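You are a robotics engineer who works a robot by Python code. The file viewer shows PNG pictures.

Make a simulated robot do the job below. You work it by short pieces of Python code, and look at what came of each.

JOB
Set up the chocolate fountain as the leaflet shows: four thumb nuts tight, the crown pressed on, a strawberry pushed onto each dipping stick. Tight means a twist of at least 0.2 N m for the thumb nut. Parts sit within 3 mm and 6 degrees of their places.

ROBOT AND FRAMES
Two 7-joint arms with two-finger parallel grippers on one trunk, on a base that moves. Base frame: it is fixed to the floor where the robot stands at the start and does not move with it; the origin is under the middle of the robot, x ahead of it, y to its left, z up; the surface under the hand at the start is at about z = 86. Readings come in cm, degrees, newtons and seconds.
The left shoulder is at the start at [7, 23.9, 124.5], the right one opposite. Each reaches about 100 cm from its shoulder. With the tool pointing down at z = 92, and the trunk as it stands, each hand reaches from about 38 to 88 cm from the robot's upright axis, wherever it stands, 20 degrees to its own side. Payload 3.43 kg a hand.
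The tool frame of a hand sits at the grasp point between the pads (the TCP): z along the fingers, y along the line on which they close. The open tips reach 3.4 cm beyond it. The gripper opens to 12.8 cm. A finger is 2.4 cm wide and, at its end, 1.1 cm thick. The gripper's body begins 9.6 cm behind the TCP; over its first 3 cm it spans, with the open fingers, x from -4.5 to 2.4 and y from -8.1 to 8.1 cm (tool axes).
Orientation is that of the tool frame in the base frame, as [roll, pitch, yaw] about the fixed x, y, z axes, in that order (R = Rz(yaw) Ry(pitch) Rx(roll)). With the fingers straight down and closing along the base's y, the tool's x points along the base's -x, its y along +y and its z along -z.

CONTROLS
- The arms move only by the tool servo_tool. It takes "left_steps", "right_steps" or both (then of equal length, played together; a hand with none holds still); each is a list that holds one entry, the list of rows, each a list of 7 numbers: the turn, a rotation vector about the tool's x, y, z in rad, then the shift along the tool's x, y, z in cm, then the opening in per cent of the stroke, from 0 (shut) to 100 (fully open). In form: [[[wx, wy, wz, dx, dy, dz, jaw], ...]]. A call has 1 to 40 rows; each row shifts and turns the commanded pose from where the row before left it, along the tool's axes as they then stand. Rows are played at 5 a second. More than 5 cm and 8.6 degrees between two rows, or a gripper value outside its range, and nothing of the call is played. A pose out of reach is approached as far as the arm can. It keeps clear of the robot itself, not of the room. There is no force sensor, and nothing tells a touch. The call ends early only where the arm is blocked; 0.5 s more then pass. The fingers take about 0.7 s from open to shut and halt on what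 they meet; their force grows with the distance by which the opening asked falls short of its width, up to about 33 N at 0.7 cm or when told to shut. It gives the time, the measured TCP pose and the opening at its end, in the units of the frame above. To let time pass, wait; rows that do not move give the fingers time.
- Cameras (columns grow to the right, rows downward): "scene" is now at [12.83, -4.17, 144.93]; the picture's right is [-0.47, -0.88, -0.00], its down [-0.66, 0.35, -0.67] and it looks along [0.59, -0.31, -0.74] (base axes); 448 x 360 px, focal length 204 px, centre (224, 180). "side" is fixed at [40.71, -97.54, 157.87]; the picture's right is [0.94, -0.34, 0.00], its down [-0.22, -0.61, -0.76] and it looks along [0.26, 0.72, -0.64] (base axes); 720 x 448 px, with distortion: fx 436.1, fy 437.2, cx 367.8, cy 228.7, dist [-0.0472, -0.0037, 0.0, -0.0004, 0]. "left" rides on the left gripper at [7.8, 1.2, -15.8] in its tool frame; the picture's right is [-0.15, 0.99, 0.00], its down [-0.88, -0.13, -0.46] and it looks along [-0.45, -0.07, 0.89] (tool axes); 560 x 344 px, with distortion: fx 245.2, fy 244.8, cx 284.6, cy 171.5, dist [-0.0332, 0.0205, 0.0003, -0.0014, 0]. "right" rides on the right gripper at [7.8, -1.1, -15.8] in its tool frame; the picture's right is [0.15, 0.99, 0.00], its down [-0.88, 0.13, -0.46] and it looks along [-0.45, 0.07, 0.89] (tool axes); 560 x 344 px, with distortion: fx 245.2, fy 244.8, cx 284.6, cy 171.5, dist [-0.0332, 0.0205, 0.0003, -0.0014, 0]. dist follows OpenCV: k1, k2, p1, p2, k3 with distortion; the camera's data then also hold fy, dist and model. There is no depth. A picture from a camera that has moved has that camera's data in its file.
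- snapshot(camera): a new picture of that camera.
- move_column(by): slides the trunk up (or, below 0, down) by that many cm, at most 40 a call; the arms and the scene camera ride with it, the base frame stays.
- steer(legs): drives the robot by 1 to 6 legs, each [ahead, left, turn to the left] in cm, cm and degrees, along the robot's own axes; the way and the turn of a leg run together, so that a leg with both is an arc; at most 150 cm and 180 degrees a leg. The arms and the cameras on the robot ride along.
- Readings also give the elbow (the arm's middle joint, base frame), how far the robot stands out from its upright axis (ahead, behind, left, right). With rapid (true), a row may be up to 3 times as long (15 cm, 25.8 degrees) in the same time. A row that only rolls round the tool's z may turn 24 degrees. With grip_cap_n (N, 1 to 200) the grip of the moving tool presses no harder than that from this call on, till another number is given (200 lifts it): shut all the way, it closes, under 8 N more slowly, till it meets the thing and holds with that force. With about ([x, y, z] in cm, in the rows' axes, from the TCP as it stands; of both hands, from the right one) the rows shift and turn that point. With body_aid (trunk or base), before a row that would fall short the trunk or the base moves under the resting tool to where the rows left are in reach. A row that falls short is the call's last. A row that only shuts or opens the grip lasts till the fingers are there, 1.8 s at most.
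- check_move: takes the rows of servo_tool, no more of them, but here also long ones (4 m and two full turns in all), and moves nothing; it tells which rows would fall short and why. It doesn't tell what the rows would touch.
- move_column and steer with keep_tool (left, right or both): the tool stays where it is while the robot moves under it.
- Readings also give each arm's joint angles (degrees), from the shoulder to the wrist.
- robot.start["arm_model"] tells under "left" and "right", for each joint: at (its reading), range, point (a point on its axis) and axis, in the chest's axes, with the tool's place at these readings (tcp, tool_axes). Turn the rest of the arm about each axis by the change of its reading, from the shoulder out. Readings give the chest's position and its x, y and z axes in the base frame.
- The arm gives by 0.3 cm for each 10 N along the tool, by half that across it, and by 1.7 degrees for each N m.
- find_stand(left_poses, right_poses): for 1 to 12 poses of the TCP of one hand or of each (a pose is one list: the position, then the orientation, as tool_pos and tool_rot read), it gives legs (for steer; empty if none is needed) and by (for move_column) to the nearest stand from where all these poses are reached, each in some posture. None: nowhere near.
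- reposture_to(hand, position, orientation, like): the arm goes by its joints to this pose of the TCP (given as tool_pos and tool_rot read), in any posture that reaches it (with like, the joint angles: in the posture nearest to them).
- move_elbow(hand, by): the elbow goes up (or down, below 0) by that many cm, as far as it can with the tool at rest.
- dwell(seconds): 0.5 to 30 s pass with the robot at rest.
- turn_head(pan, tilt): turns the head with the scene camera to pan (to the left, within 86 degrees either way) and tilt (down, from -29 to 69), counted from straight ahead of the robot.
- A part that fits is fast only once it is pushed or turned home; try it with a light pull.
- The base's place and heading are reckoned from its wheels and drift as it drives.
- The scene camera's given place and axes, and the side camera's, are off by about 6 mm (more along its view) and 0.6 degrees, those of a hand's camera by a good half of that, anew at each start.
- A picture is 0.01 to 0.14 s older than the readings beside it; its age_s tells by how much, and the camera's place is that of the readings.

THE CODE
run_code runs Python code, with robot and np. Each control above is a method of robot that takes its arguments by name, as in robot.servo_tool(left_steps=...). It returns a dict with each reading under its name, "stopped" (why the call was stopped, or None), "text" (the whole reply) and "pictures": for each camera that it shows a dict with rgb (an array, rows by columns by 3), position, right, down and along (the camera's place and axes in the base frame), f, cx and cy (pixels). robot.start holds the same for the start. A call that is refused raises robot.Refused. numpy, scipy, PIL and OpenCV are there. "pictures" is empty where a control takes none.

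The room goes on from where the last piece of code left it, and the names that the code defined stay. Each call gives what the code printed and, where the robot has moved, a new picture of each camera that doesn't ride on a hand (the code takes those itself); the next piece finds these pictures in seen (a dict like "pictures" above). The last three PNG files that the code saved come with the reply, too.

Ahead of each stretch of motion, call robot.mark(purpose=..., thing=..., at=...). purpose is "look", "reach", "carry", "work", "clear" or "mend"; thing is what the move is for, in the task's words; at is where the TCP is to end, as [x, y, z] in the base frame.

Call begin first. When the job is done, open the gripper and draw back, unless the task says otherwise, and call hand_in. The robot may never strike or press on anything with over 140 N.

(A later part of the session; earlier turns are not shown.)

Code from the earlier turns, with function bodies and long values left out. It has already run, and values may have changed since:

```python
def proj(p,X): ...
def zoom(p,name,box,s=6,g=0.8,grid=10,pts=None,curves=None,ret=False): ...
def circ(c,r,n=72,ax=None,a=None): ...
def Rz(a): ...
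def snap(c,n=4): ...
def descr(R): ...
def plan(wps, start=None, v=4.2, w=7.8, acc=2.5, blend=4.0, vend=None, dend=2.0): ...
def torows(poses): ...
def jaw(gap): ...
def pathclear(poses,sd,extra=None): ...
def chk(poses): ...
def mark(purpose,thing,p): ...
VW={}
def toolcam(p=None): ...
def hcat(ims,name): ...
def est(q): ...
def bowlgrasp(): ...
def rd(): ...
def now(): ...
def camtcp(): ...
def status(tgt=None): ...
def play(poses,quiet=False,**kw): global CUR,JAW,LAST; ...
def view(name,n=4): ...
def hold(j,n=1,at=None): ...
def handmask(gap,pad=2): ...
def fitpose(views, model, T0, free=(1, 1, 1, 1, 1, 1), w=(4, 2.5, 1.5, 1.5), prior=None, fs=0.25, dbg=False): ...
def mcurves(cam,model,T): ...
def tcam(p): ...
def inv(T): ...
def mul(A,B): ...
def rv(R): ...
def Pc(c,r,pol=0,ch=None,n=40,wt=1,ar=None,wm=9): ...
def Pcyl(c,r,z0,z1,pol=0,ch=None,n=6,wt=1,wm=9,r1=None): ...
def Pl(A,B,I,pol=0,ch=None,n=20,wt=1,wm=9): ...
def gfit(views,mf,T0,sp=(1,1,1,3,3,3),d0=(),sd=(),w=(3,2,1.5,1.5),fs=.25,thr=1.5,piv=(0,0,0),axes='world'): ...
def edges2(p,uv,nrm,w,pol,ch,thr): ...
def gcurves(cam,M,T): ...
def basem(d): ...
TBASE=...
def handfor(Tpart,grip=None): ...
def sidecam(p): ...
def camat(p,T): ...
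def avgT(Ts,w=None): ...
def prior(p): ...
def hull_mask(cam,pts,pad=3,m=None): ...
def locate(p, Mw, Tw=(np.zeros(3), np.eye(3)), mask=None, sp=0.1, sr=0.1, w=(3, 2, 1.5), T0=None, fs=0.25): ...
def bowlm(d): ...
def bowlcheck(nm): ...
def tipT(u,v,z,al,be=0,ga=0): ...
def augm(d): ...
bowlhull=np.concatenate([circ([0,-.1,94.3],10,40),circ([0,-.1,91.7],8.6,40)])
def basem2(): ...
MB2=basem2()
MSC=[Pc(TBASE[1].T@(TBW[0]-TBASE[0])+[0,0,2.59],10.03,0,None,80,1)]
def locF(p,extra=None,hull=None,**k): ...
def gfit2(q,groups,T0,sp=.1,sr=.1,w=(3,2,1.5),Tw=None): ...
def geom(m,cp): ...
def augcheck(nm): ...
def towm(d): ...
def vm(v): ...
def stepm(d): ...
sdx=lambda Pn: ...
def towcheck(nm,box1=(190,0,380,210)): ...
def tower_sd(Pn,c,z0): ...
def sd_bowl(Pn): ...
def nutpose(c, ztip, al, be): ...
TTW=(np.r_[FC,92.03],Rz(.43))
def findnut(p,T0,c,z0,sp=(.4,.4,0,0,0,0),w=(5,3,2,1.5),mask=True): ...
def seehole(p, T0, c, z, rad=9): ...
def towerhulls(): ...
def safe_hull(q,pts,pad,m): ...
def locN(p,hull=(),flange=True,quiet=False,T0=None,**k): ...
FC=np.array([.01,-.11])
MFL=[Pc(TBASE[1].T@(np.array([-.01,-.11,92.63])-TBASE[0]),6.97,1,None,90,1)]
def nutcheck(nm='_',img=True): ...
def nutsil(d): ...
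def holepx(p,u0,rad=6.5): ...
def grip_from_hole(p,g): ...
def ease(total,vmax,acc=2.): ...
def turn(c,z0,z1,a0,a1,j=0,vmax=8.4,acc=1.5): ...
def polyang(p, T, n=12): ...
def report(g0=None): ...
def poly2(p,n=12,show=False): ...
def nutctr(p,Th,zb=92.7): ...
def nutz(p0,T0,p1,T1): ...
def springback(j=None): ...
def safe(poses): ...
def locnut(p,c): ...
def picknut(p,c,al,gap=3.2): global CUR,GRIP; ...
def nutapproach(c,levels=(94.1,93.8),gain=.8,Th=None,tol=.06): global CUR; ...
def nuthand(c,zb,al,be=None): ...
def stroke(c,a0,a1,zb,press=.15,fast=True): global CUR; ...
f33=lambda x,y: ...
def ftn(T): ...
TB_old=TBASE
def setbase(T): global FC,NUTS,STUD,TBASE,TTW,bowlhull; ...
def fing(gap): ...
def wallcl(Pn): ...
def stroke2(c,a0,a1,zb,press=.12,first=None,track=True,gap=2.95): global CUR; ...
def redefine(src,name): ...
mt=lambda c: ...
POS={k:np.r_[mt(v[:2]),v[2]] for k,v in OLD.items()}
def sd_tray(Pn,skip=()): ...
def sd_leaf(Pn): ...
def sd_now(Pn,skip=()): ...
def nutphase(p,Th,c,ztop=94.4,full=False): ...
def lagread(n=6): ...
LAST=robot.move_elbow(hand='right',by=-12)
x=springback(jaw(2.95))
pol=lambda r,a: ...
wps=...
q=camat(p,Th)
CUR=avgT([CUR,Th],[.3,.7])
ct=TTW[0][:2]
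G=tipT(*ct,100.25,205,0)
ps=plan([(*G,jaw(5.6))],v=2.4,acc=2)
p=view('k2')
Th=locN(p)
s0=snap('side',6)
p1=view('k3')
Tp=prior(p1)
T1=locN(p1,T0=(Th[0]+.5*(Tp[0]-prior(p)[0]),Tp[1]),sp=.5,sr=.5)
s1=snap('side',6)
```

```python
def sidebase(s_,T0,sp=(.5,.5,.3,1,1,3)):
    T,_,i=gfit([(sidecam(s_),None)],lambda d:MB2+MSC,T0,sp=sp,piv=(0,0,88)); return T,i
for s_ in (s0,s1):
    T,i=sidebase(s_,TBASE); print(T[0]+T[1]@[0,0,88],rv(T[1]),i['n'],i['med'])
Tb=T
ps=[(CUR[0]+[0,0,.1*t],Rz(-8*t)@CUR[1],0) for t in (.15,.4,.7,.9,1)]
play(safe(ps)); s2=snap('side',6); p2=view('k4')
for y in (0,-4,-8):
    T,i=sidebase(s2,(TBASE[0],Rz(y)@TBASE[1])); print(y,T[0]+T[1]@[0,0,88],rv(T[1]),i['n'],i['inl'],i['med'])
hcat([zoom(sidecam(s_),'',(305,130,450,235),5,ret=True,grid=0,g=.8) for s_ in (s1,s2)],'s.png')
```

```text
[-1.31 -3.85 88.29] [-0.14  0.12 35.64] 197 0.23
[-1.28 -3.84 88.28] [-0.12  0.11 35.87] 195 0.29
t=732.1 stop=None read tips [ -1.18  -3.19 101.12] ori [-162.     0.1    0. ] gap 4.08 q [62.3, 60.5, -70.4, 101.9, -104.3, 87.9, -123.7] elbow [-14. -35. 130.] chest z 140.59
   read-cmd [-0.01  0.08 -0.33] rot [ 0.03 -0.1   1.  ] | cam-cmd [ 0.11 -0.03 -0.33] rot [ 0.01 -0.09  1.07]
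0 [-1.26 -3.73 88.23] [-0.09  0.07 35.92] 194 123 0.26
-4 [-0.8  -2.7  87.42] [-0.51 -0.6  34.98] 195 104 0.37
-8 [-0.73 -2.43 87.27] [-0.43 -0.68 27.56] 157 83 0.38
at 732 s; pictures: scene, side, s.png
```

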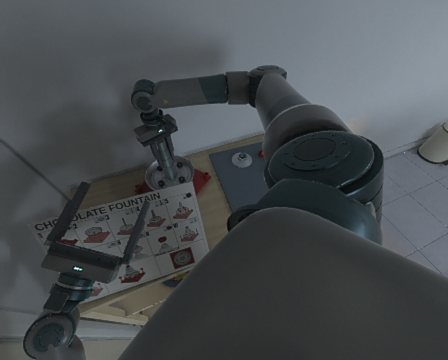

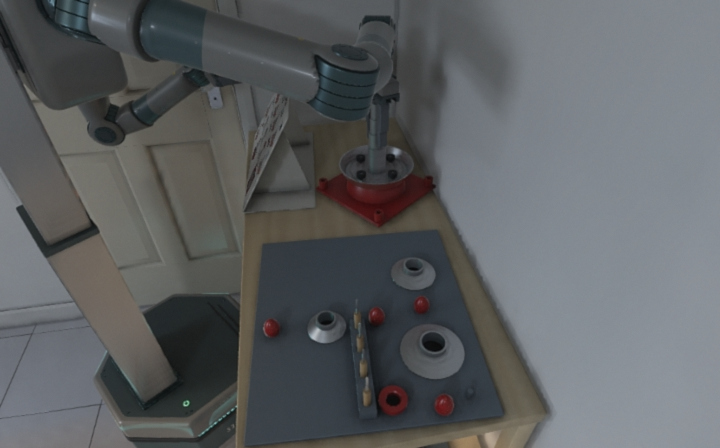

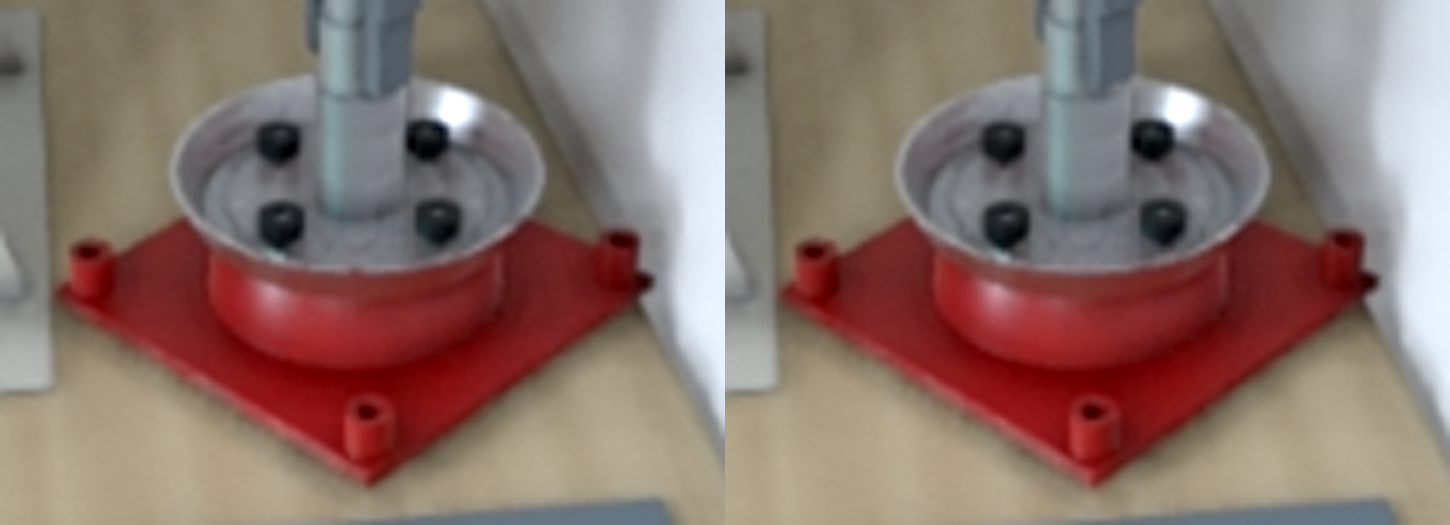

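```python
A_=(TBASE[0]+Rz(.25)@TBASE[1]@[12,-12,0])[:2]; print(A_)
def about(T,c,deg,inward=0.,up=0.,yaw=None):
    d=T[0][:2]-c; d2=Rz(deg)[:2,:2]@d; d2*=1-inward/np.linalg.norm(d)
    return np.r_[c+d2,T[0][2]+up],Rz(deg if yaw is None else yaw)@T[1]
S0=CUR
ps=[(*about(S0,A_,a,i,u,y),0) for a,i,u,y in ((0,.15,.05,.4),(-.5,.3,.12,.3),(-2,.33,.15,-1.1),(-4,.35,.15,-3),(-5.5,.35,.15,-4.5),(-6,.35,.15,-5))]
play(safe(ps)); s3=snap('side',6); p3=view('k5')
def rotbase(T,c,deg): R=Rz(deg); c=np.r_[c,0]; return c+R@(T[0]-c),R@T[1]
def findbase(s_,p,cands):
    best=None
    for T0 in cands:
        T,_,i=gfit([(sidecam(s_),None)],lambda d:MB2+MSC,T0,sp=(.5,.5,0,0,0,2))
        if best is None or i['inl']>best[1]['inl']: best=(T,i)
    return best
T,i=findbase(s3,p3,[rotbase(TBASE,A_,-6),rotbase(TBASE,A_,-5),(rotbase(TBASE,A_,-6)[0],TBASE[1]),(rotbase(TBASE,A_,-6)[0],Rz(-3)@TBASE[1])]); print(T[0],rv(T[1]),i, 'corner',T[0]+T[1]@[12,-12,0])
hcat([zoom(sidecam(s2),'',(305,130,450,235),5,ret=True,grid=0,g=.8),zoom(sidecam(s3),'',(305,130,450,235),5,ret=True,grid=0,g=.8,curves=gcurves(sidecam(s3),MB2+MSC,T))],'s.png')
hcat([zoom(p_,'',(160,0,420,230),3,ret=True,grid=0,g=.8) for p_ in (p2,p3)],'r.png')
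```

```text
[15.55 -6.12]
t=733.7 stop=None read tips [ -0.82  -1.84 101.21] ori [-167.4   -0.3   -0. ] gap 4.08 q [62.9, 58.2, -70.1, 99.6, -104.3, 88.9, -118.5] elbow [-13. -33. 130.] chest z 140.49
   read-cmd [-0.35 -0.2  -0.39] rot [-0.06  0.29  0.6 ] | cam-cmd [-0.2  -0.31 -0.33] rot [-0.17  0.28  0.63]
[-0.82 -1.95  0.  ] [ 0.    0.   30.07] {'n': 194, 'inl': 114, 'med': 0.27, 'sd': [0.018, 0.021, 0.0, 0.0, 0.0, 0.149]} corner [15.58 -6.33  0.  ]
at 734 s; pictures: scene, side, s.png, r.png
```

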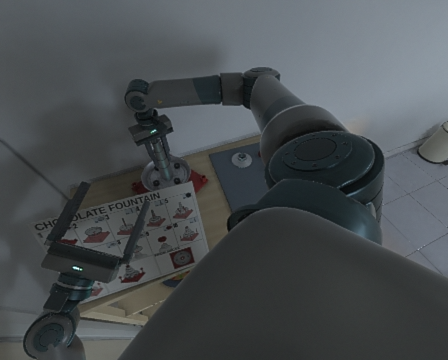

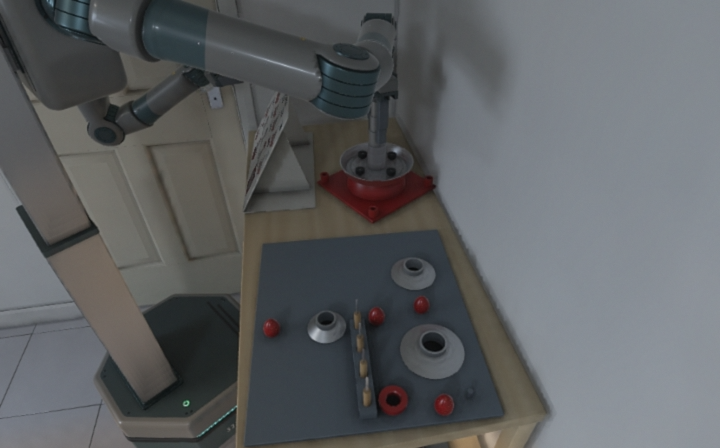

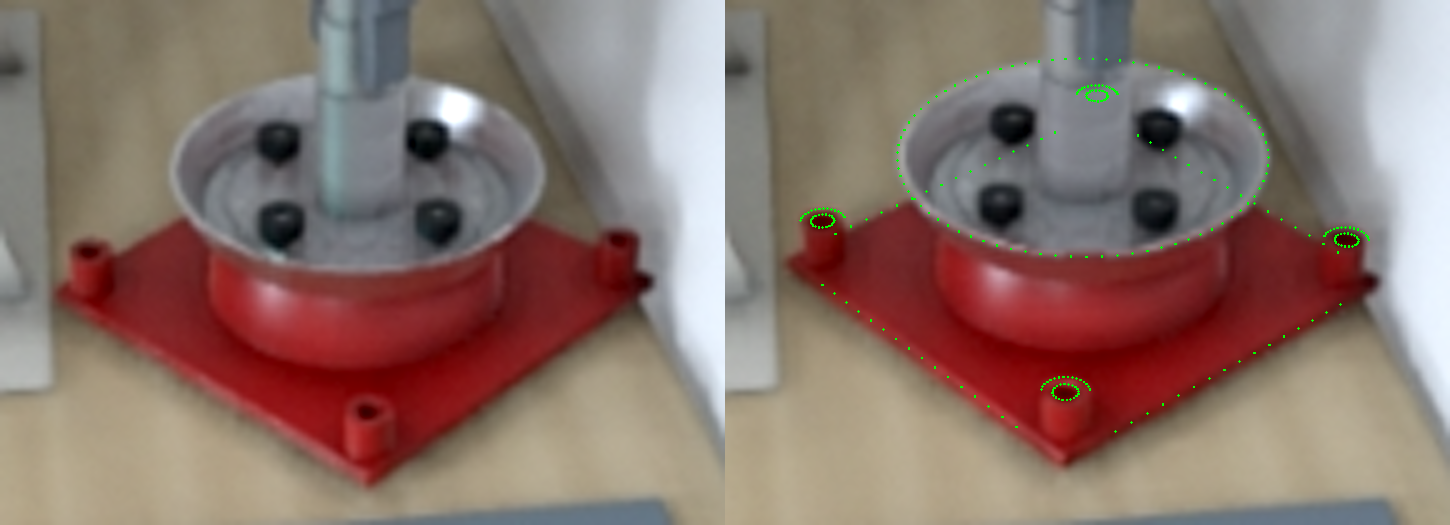

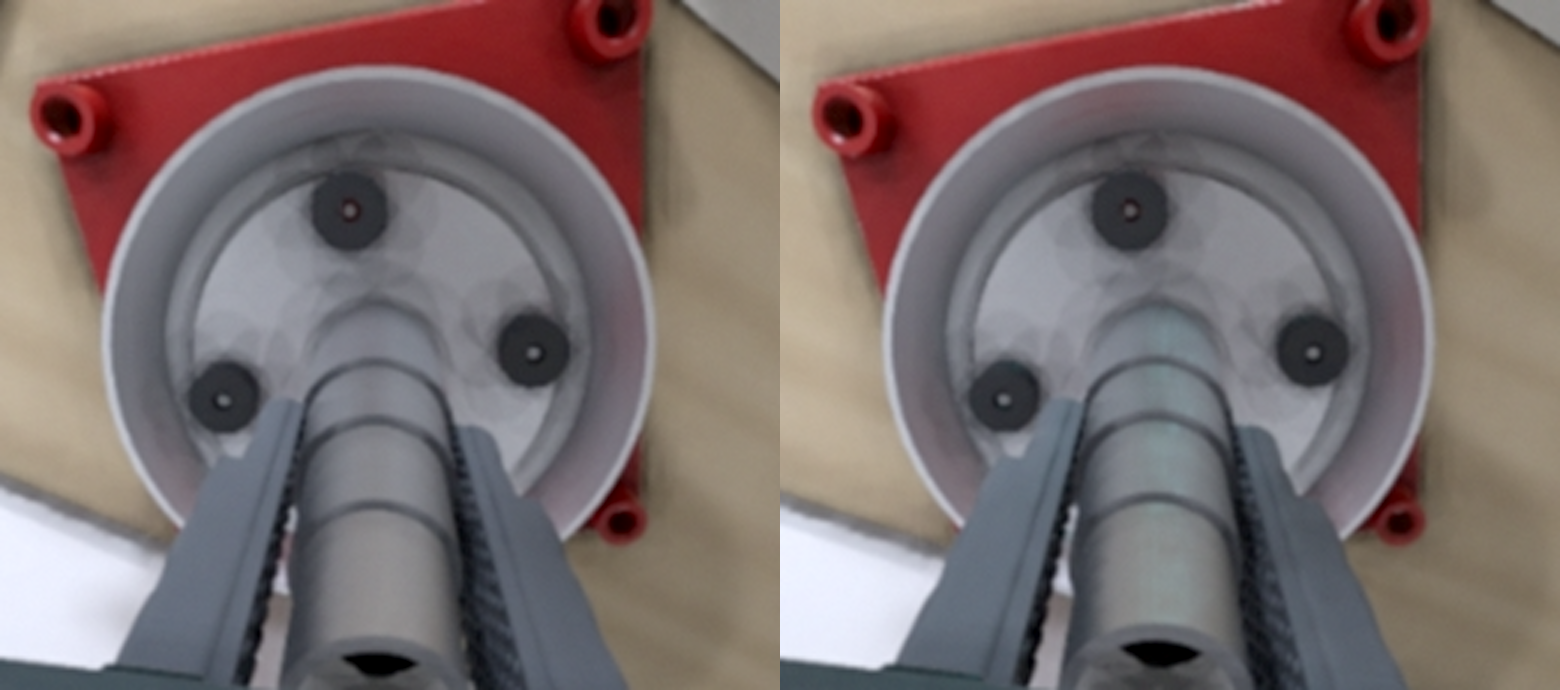

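```python
ps=[(*about(S0,A_,-6-26*t,.33,.17,-5-26*t),0) for t in ease(26,3.2,2.5)]
mark('mend','fountain',ps[-1][0]); play(safe(ps)); s4=snap('side',6); p4=view('k6')
T,i=findbase(s4,p4,[rotbase(TBASE,A_,a) for a in (-32,-31,-30,-28)]); print(T[0],rv(T[1]),i, 'corner',T[0]+T[1]@[12,-12,0]); Tb=T
zoom(sidecam(s4),'s.png',(290,110,470,255),6,grid=0,g=.8,curves=gcurves(sidecam(s4),MB2+MSC,T))
hcat([zoom(p_,'',(160,0,420,230),3,ret=True,grid=0,g=.8) for p_ in (p3,p4)],'r.png')
```

```text
t=736.2 stop=None read tips [  2.63   4.73 101.39] ori [166.4  -0.2  -0.1] gap 4.07 q [65.3, 48.1, -68.7, 87.0, -106.3, 91.5, -95.8] elbow [-12. -26. 129.] chest z 140.41
   read-cmd [-0.47 -0.22 -0.23] rot [0.14 0.17 0.4 ] | cam-cmd [-0.31 -0.27 -0.12] rot [-0.02  0.13  0.54]
[2.41 4.68 0.  ] [0.   0.   5.44] {'n': 207, 'inl': 132, 'med': 0.26, 'sd': [0.016, 0.021, 0.0, 0.0, 0.0, 0.139]} corner [15.49 -6.13  0.  ]
s.png px = 289.583 + x/6, 109.583 + y/6
at 736 s; pictures: scene, side, s.png, r.png
```

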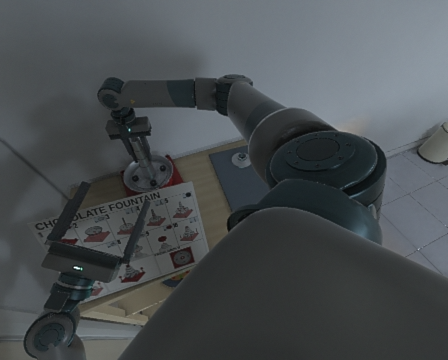

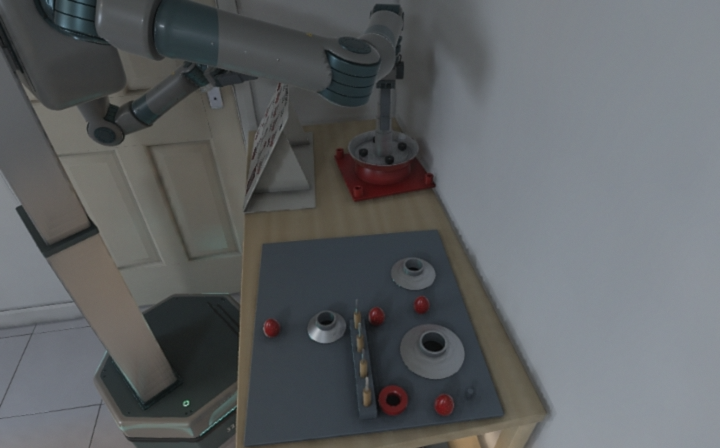

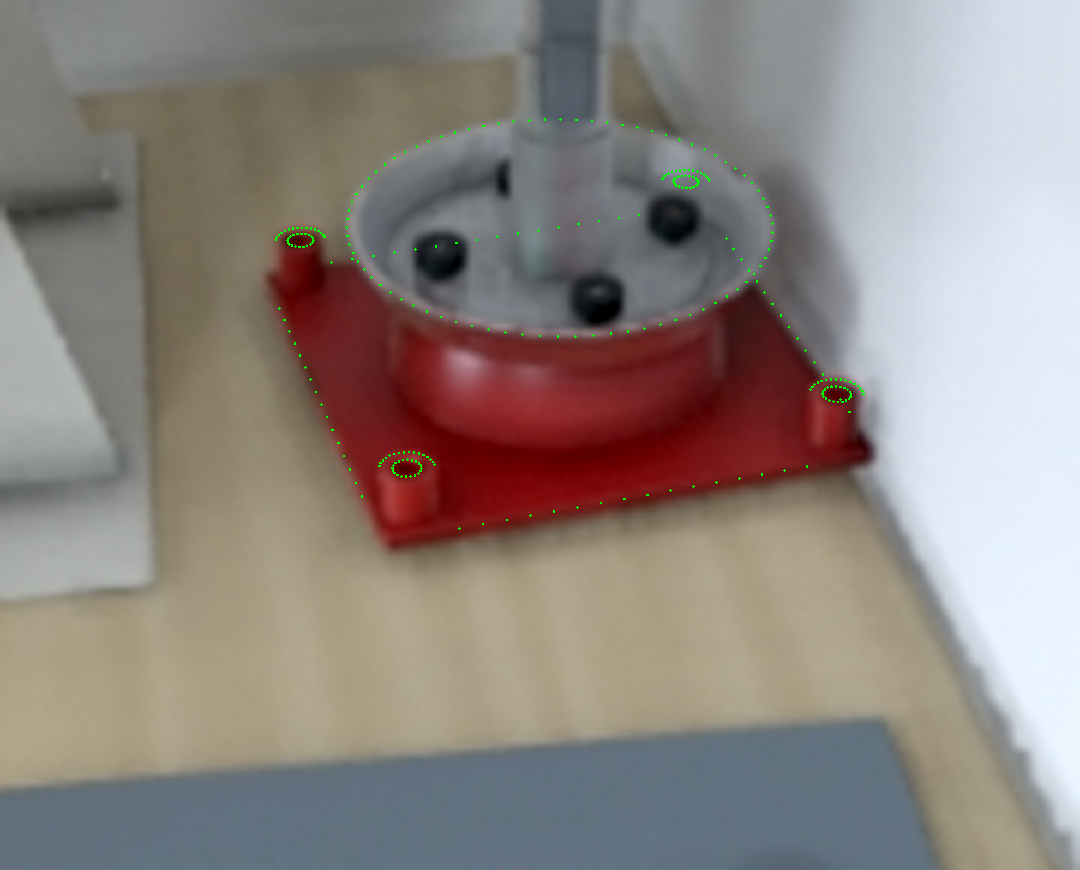

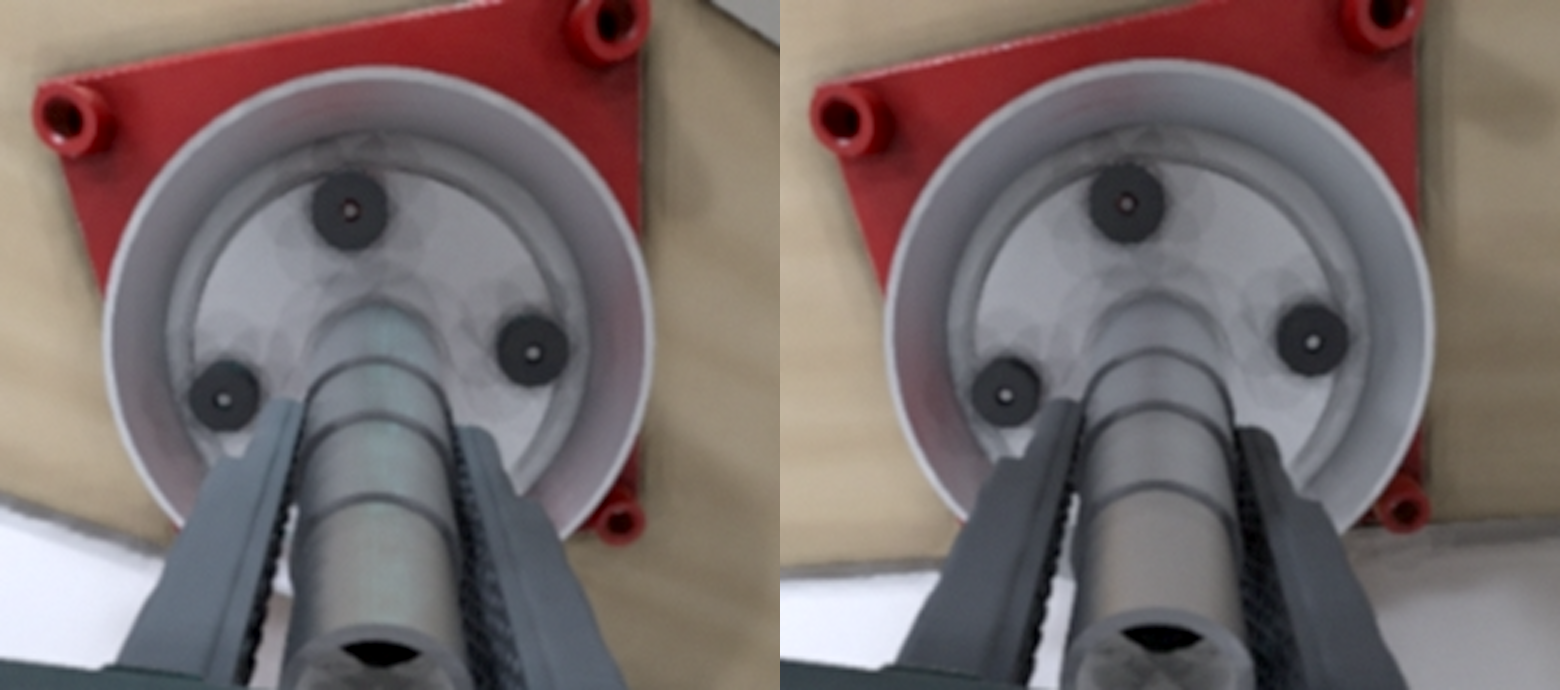

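```python
S1=CUR; act=prior(p4)[0]; d=np.array([-.6,-.9])-np.array([2.43,4.72]); off=(act-S1[0])[:2]; print(off)
tot=d+off*.9+d/np.linalg.norm(d)*.15
ps=[(S1[0]+np.r_[tot*t,.25*min(1,t*8)],Rz(-4.8*t)@S1[1],0) for t in ease(7,.9,2.5)]
mark('mend','fountain',ps[-1][0]); play(safe(ps)); s5=snap('side',6); p5=view('k7')
T,i=findbase(s5,p5,[(np.array([-.6,-.9,0]),Rz(a)) for a in (-1,.5,2,4)]); print(T[0],rv(T[1]),i); Tb=T
zoom(sidecam(s5),'s.png',(290,110,470,255),6,grid=0,g=.8,curves=gcurves(sidecam(s5),MB2+MSC,T))
```

```text
[-0.39 -0.24]
t=738.9 stop=None read tips [ -0.12  -0.82 101.77] ori [161.5   0.3  -0.2] gap 4.06 q [62.0, 56.9, -67.4, 98.9, -105.5, 90.6, -87.5] elbow [-13. -32. 129.] chest z 140.54
   read-cmd [ 0.2   0.21 -0.1 ] rot [ 0.09 -0.35  0.3 ] | cam-cmd [ 0.3   0.16 -0.04] rot [ 0.02 -0.3   0.36]
[-0.18 -0.73  0.  ] [ 0.    0.   -2.71] {'n': 218, 'inl': 155, 'med': 0.25, 'sd': [0.014, 0.022, 0.0, 0.0, 0.0, 0.124]}
s.png px = 289.583 + x/6, 109.583 + y/6
at 739 s; pictures: scene, side, s.png
```

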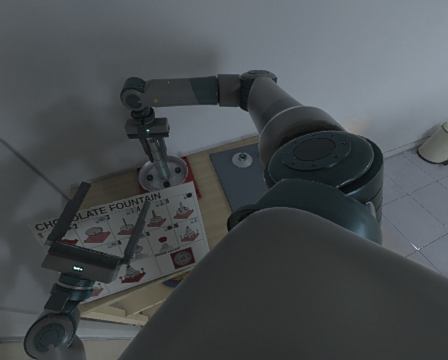

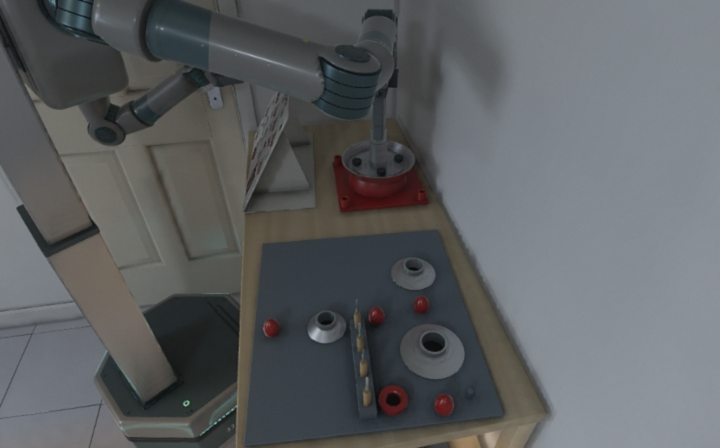

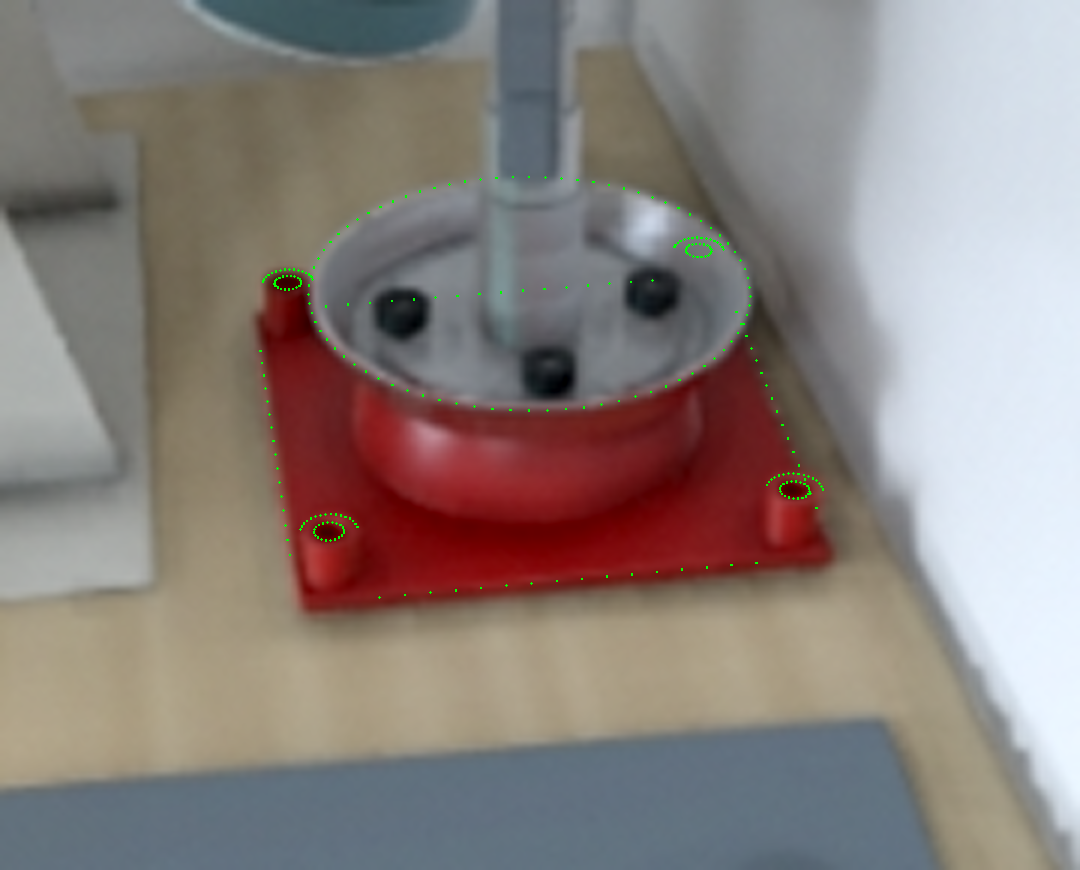

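```python
for k in ('c7s','c4s','b1s'):
    T,_,i=gfit([(sidecam(VW[k]),None)],lambda d:MB2+(MSC if k[0]=='c' else []),TB_old,sp=(.5,.5,0,0,0,2)); print(k,T[0],rv(T[1]),i['n'],i['inl'],i['med'])
T,_,i=gfit([(sidecam(s5),None)],lambda d:MB2,Tb,sp=(.5,.5,0,0,0,2)); print('now',T[0],rv(T[1]),i['n'],i['inl'],i['med'])
TBx=TBASE; NUTS={k:0 for k in 'FLNR'}; setbase(Tb); Th=locN(p5,sp=.3,sr=.3)
```

```text
c7s [-0.   -0.12  0.  ] [0.   0.   0.47] 221 166 0.25
c4s [-0.   -0.13  0.  ] [0.  0.  0.4] 221 164 0.24
b1s [ 0.   -0.15  0.  ] [0.   0.   0.44] 130 80 0.27
now [-0.21 -0.66  0.  ] [ 0.   0.  -2.6] 139 94 0.25
hand-prior [ 0.02  0.1  -0.12] [-0.26 -0.29 -0.19] hand-cmd [ 0.27  0.29 -0.19] [-0.21 -0.61  0.14] 186 0.14
at 739 s; pictures: none, as the robot has not moved
```

```python
S2=CUR
ps=[(S2[0]+np.r_[np.array([.52,.98])*t,.3*min(1,t*3)],Rz(2.5*t)@S2[1],0) for t in (.15,.4,.65,.88,1)]
ps+=[(ps[-1][0]+[-.08,-.2,-.25],Rz(-.5)@ps[-1][1],0)]
play(safe(ps)); s5=snap('side',6); p5=view('k8')
T,i=findbase(s5,p5,[(np.array([0,-.13,0]),Rz(a)) for a in (-2.5,-1,.5)]); print(T[0],rv(T[1]),i); Tb=T
setbase(Tb); Th=locN(p5,sp=.3,sr=.3)
```

```text
t=740.3 stop=None read tips [  0.09  -0.71 101.73] ori [163.    0.1   0.1] gap 4.05 q [62.4, 56.1, -67.6, 97.6, -105.4, 91.0, -89.6] elbow [-13. -32. 129.] chest z 140.45
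   read-cmd [-0.02 -0.45 -0.19] rot [-0.12 -0.07 -0.2 ] | cam-cmd [ 0.09 -0.43 -0.15] rot [-0.11 -0.16  0.02]
[-0.05 -0.64  0.  ] [ 0.    0.   -2.14] {'n': 209, 'inl': 144, 'med': 0.25, 'sd': [0.015, 0.021, 0.0, 0.0, 0.0, 0.127]}
hand-prior [-0.09  0.05 -0.05] [-0.19 -0.37 -0.35] hand-cmd [-0.05 -0.4  -0.22] [-0.31 -0.49 -0.44] 188 0.13
at 740 s; pictures: scene, side
```

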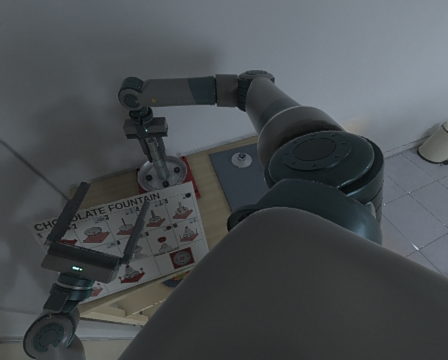

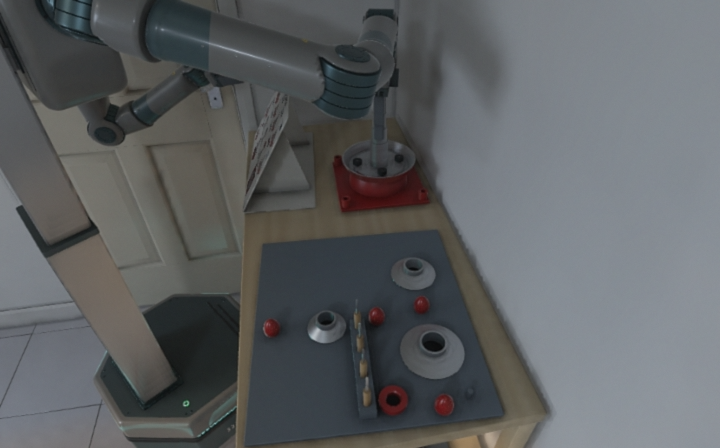

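```python
S3=CUR; rel=(S3[0]+[0,-.36,-.17],S3[1])
play([(S3[0]+[0,-.2,-.08],S3[1],0),(*rel,0),(*rel,jaw(5.8))],quiet=True)
p=view('k9'); s5=snap('side',6)
T,i=findbase(s5,p,[Tb]); print(T[0],rv(T[1]),i)
q=camat(p,prior(p)); m0=handmask(p['gap'],3)
for h_ in towerhulls(): m0=safe_hull(q,h_,6,m0)
T2,_,i=gfit([(q,safe_hull(q,bowlhull,3,m0))],lambda d:MB2,T,sp=(.5,.5,.2,0,0,2)); print('hand cam, base',T2[0],rv(T2[1]),i)
T3,_,i=gfit([(q,m0)],lambda d:MSC,T2,sp=(.5,.5,0,0,0,0)); print('bowl',T3[0],i)
T3,_,i=gfit([(q,m0)],lambda d:MFL,T2,sp=(.5,.5,0,0,0,0)); print('flange',T3[0],i)
zoom(q,'r.png',(130,0,450,240),4,grid=20,curves=gcurves(q,MB2+MSC+MFL,T2),g=.8); print(prior(p)[0]-CUR[0])
```

```text
[-0.06 -0.66  0.  ] [ 0.    0.   -2.19] {'n': 210, 'inl': 157, 'med': 0.25, 'sd': [0.015, 0.021, 0.0, 0.0, 0.0, 0.129]}
hand cam, base [-0.09 -0.58  0.08] [ 0.    0.   -1.95] {'n': 81, 'inl': 51, 'med': 0.27, 'sd': [0.012, 0.014, 0.037, 0.0, 0.0, 0.057]}
bowl [ 0.   -0.62  0.08] {'n': 49, 'inl': 49, 'med': 0.1, 'sd': [0.005, 0.006, 0.0, 0.0, 0.0, 0.0]}
flange [ 0.   -0.61  0.08] {'n': 40, 'inl': 40, 'med': 0.12, 'sd': [0.006, 0.007, 0.0, 0.0, 0.0, 0.0]}
r.png px = 129.625 + x/4, -0.375 + y/4
[ 0.02 -0.08  0.21]
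at 741 s; pictures: scene, side, r.png
```

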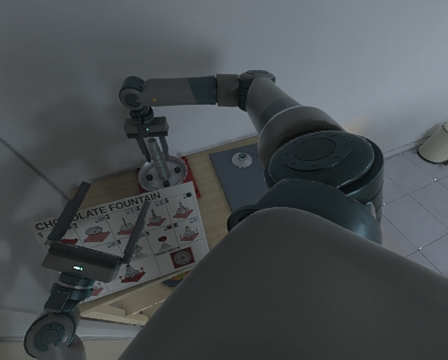

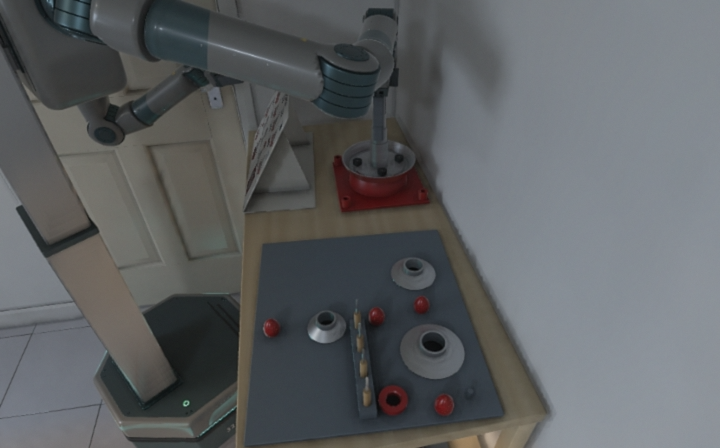

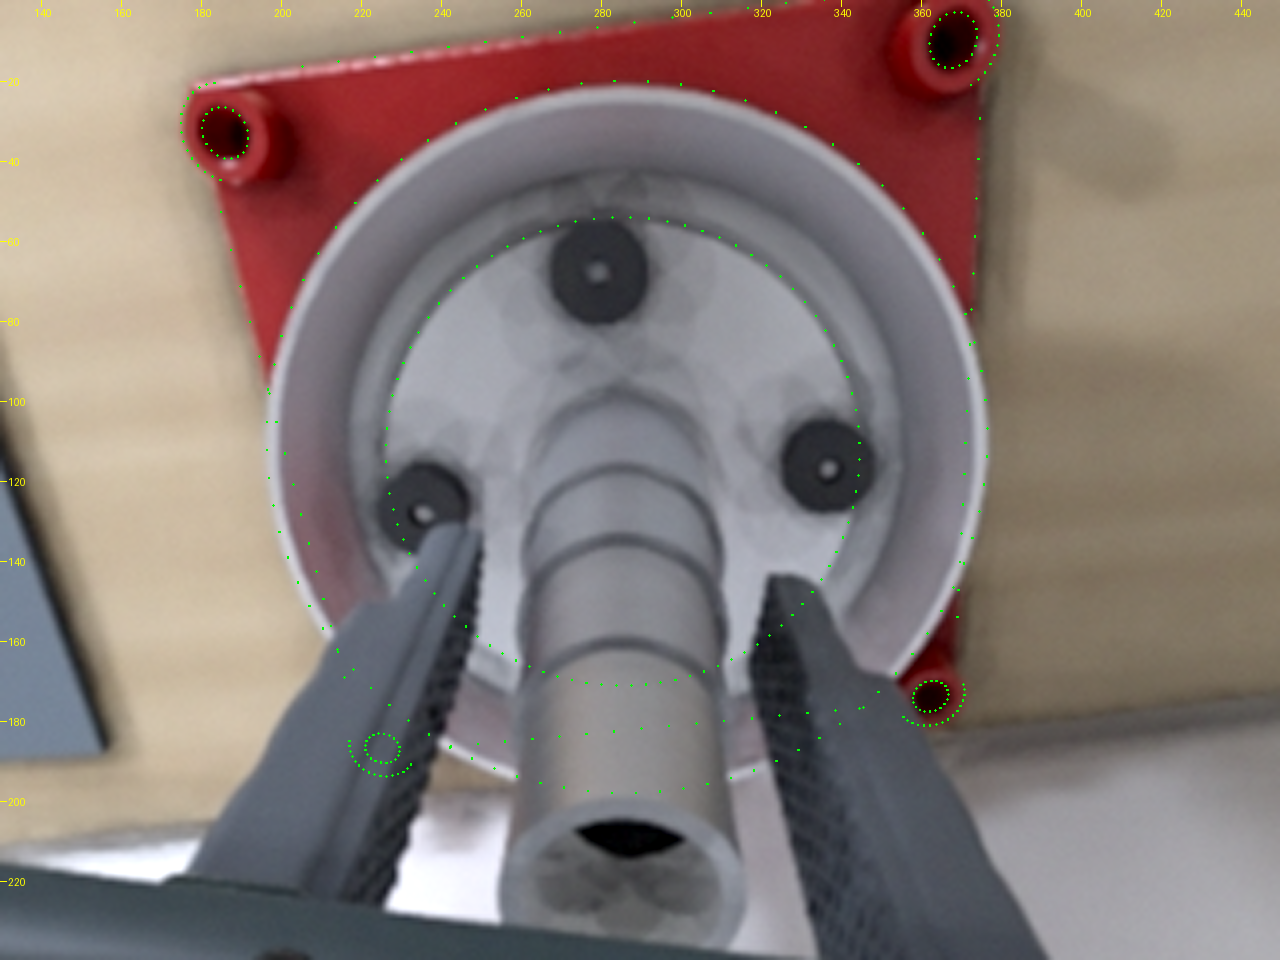

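```python
MSC=[Pc((.15,.08,94.25),10.03,0,None,80)]; MFL=[Pc((.06,-.02,92.63),6.97,1,None,90)]
setbase((np.array([-.08,-.61,0]),Rz(-2.05))); inb=lambda x,y:(TBASE[0]+TBASE[1]@[x,y,0])[:2]
FC=inb(.06,-.02); STUD=dict(F=inb(5.79,0),L=inb(0,5.79),N=inb(-5.79,0),R=inb(0,-5.79)); NUTS=dict(STUD); TTW=(np.r_[FC,92.03],TBASE[1]); print(FC,STUD)
Th=locN(VW['k9']); CUR=avgT([CUR,Th],[.25,.75]); cF=STUD['F']
hd=descr(CUR[1])[0]; xb=-CUR[1][:,0]*[1,1,0]
wps=[(CUR[0]+4.2*xb+[0,0,-.3],CUR[1],jaw(5.6),1.5),(*nuthand(cF+[.4,-.3],98,166),jaw(4),1.5),(*nuthand(cF,94.6,168),jaw(3.2))]
ps=plan(wps,v=2.4,acc=2); print(pathclear(ps,sd_now))
mark('reach','thumb nut',nuthand(cF,93.1,168)[0]); play(safe(ps))
p=view('_'); Th=locN(p); q=camat(p,Th)
zoom(q,'r.png',(200,40,420,200),5,curves=gcurves(q,MB2+MSC+MFL,TBASE),pts=proj(q,np.array([[*STUD[k],94.35] for k in 'FRLN'])),g=.7)
```

```text
[-0.02 -0.63] {'F': array([ 5.71, -0.82]), 'L': array([0.13, 5.18]), 'N': array([-5.87, -0.4 ]), 'R': array([-0.29, -6.4 ])}
hand-prior [ 0.01 -0.02 -0.13] [-0.    0.02 -0.05] hand-cmd [ 0.03 -0.1   0.08] [-0.04 -0.06 -0.17] 167 0.12
[0.8 1.  2.  2.3 2.2 2.2 2. ]
t=743.6 stop=None read tips [ 5.75 -0.68 95.27] ori [168.   -5.1  -0. ] gap 3.2 q [60.6, 50.0, -68.3, 75.7, -102.8, 85.7, -110.5] elbow [-13. -28. 127.] chest z 140.54
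   read-cmd [-0.01  0.13  0.07] rot [ 0.02  0.1  -0.  ] | cam-cmd [-0.04  0.08  0.09] rot [-0.05  0.04  0.18]
hand-prior [ 0.05 -0.13 -0.11] [-0.02 -0.01  0.03] hand-cmd [ 0.02 -0.03 -0.03] [-0.03  0.06  0.12] 48 0.13
r.png px = 199.6 + x/5, 39.6 + y/5
at 744 s; pictures: scene, side, r.png
```

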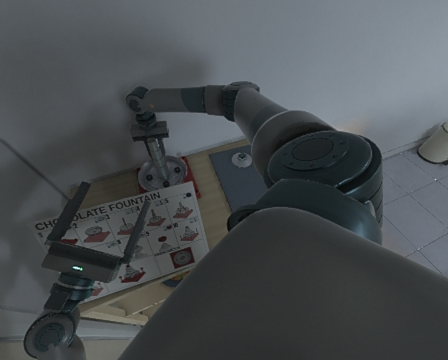

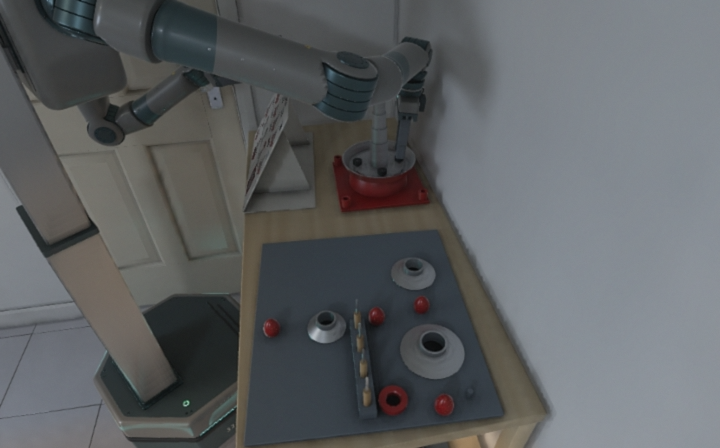

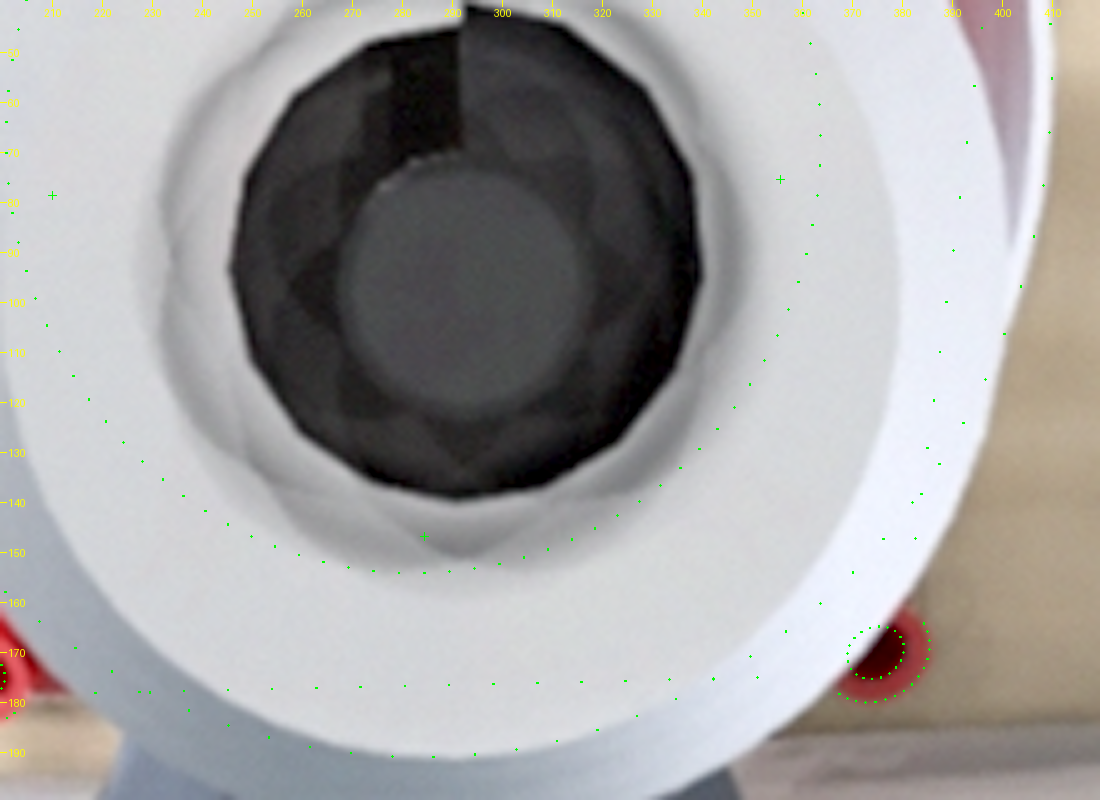

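```python
CUR=avgT([CUR,Th],[.5,.5]); mark('work','thumb nut',nuthand(cF,93.1,136)[0])
first=[(*nuthand(cF,z,a),jaw(3.1)) for z,a in ((94.25,169),(93.6,170),(93.15,171))]
play(safe(first+[(*first[-1][:2],0)]),quiet=True,grip_cap_n=31); PR=[]; lagread()
for a0,a1 in ((171,159),(159,147),(147,136)):
    play(turn(cF,93.1,93.08,a0,a1,vmax=5,acc=1),quiet=True); lagread()
x=springback(jaw(2.95)); zoom(x[1],'r.png',(255,120,315,180),8,g=.5,grid=0)
```

```text
hd 171 lag [ 0.2  -0.28  0.17] pos [0.02 0.1  0.01] gap 2.43 j7 -113.7
hd 159 lag [ 0.13 -0.14  0.67] pos [-0.02  0.09  0.09] gap 2.44 j7 -102.5
hd 147 lag [-0.08  0.15  0.73] pos [0.05 0.11 0.05] gap 2.47 j7 -90.8
hd 136 lag [ 0.05 -0.12  0.11] pos [-0.03  0.07  0.09] gap 2.43 j7 -78.8
spring-back deg [ 0.05 -0.22  0.21] (readings [ 0.05 -0.18  0.06] ) -> twist 0.12 N m shift [-0.06  0.06 -0.03] [57.3, 51.0, -65.7, 77.1, -104.2, 82.3, -78.8] [57.3, 50.9, -65.7, 76.8, -104.1, 82.4, -79.0]
r.png px = 254.562 + x/8, 119.562 + y/8
at 751 s; pictures: scene, side, r.png
```

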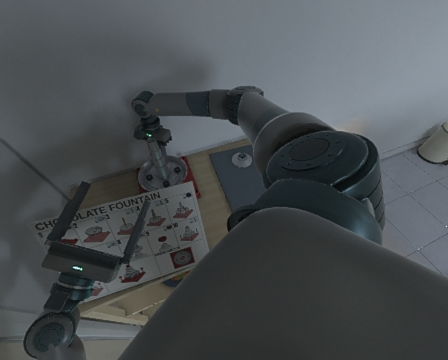

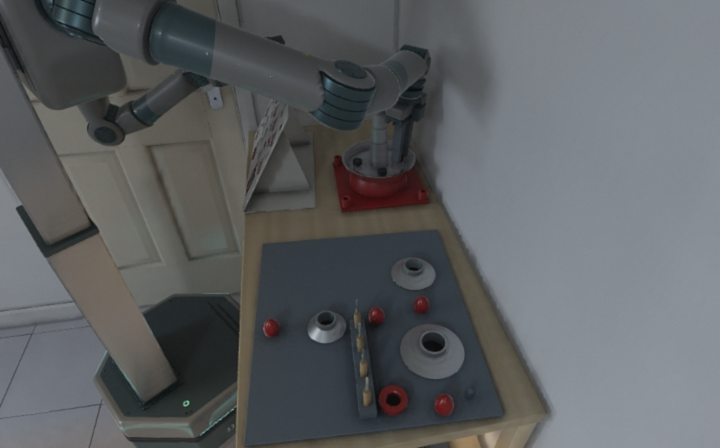

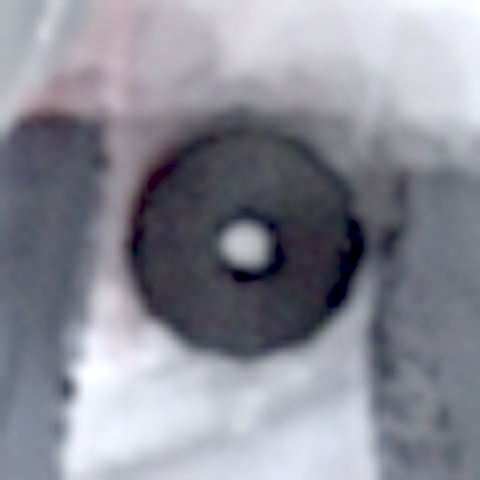

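```python
CUR=avgT([CUR,x[3]],[.3,.7]); cT=POS['tL'][:2]
wps=[(CUR[0]+[.15,-.15,3.5],CUR[1],jaw(3.2),1.5),(*tipT(5.5,-8,101,134,-2),jaw(4),5),(*tipT(0,-48,100,122,0),jaw(6.5),6),(*tipT(*cT,93,120,0),jaw(6.6))]
ps=plan(wps); print(pathclear(ps,sd_now))
mark('reach','large tier',[*cT,91.9]); play(safe(ps),grip_cap_n=200)
p=view('l1',6); q=camat(p,prior(p))
zoom(q,'r.png',(190,40,390,220),6,curves=[proj(q,circ([*cT,z],r,40)) for z,r in ((89.37,2.5),(89.37,2.12),(86.55,6.01))],g=.8)
```

```text
[1.1 1.3 2.1 2.6 3.2 3.7 4.2 4.8 5.3 5.9 6.4 7.  7.5 8.1 7.1 5.7 4.2 3.7]
t=755.0 stop=None read tips [ -1.49 -57.43  92.98] ori [120.   -0.3  -0.2] gap 6.54 q [38.2, 95.9, -86.4, 68.8, -62.4, 48.3, -122.6] elbow [-28. -53. 141.] chest z 140.46
   read-cmd [-0.07  0.07 -0.02] rot [ 0.36 -0.02 -0.  ] | cam-cmd [-0.1  -0.04  0.07] rot [ 0.27 -0.09  0.07]
r.png px = 189.583 + x/6, 39.5833 + y/6
at 755 s; pictures: scene, side, r.png
```

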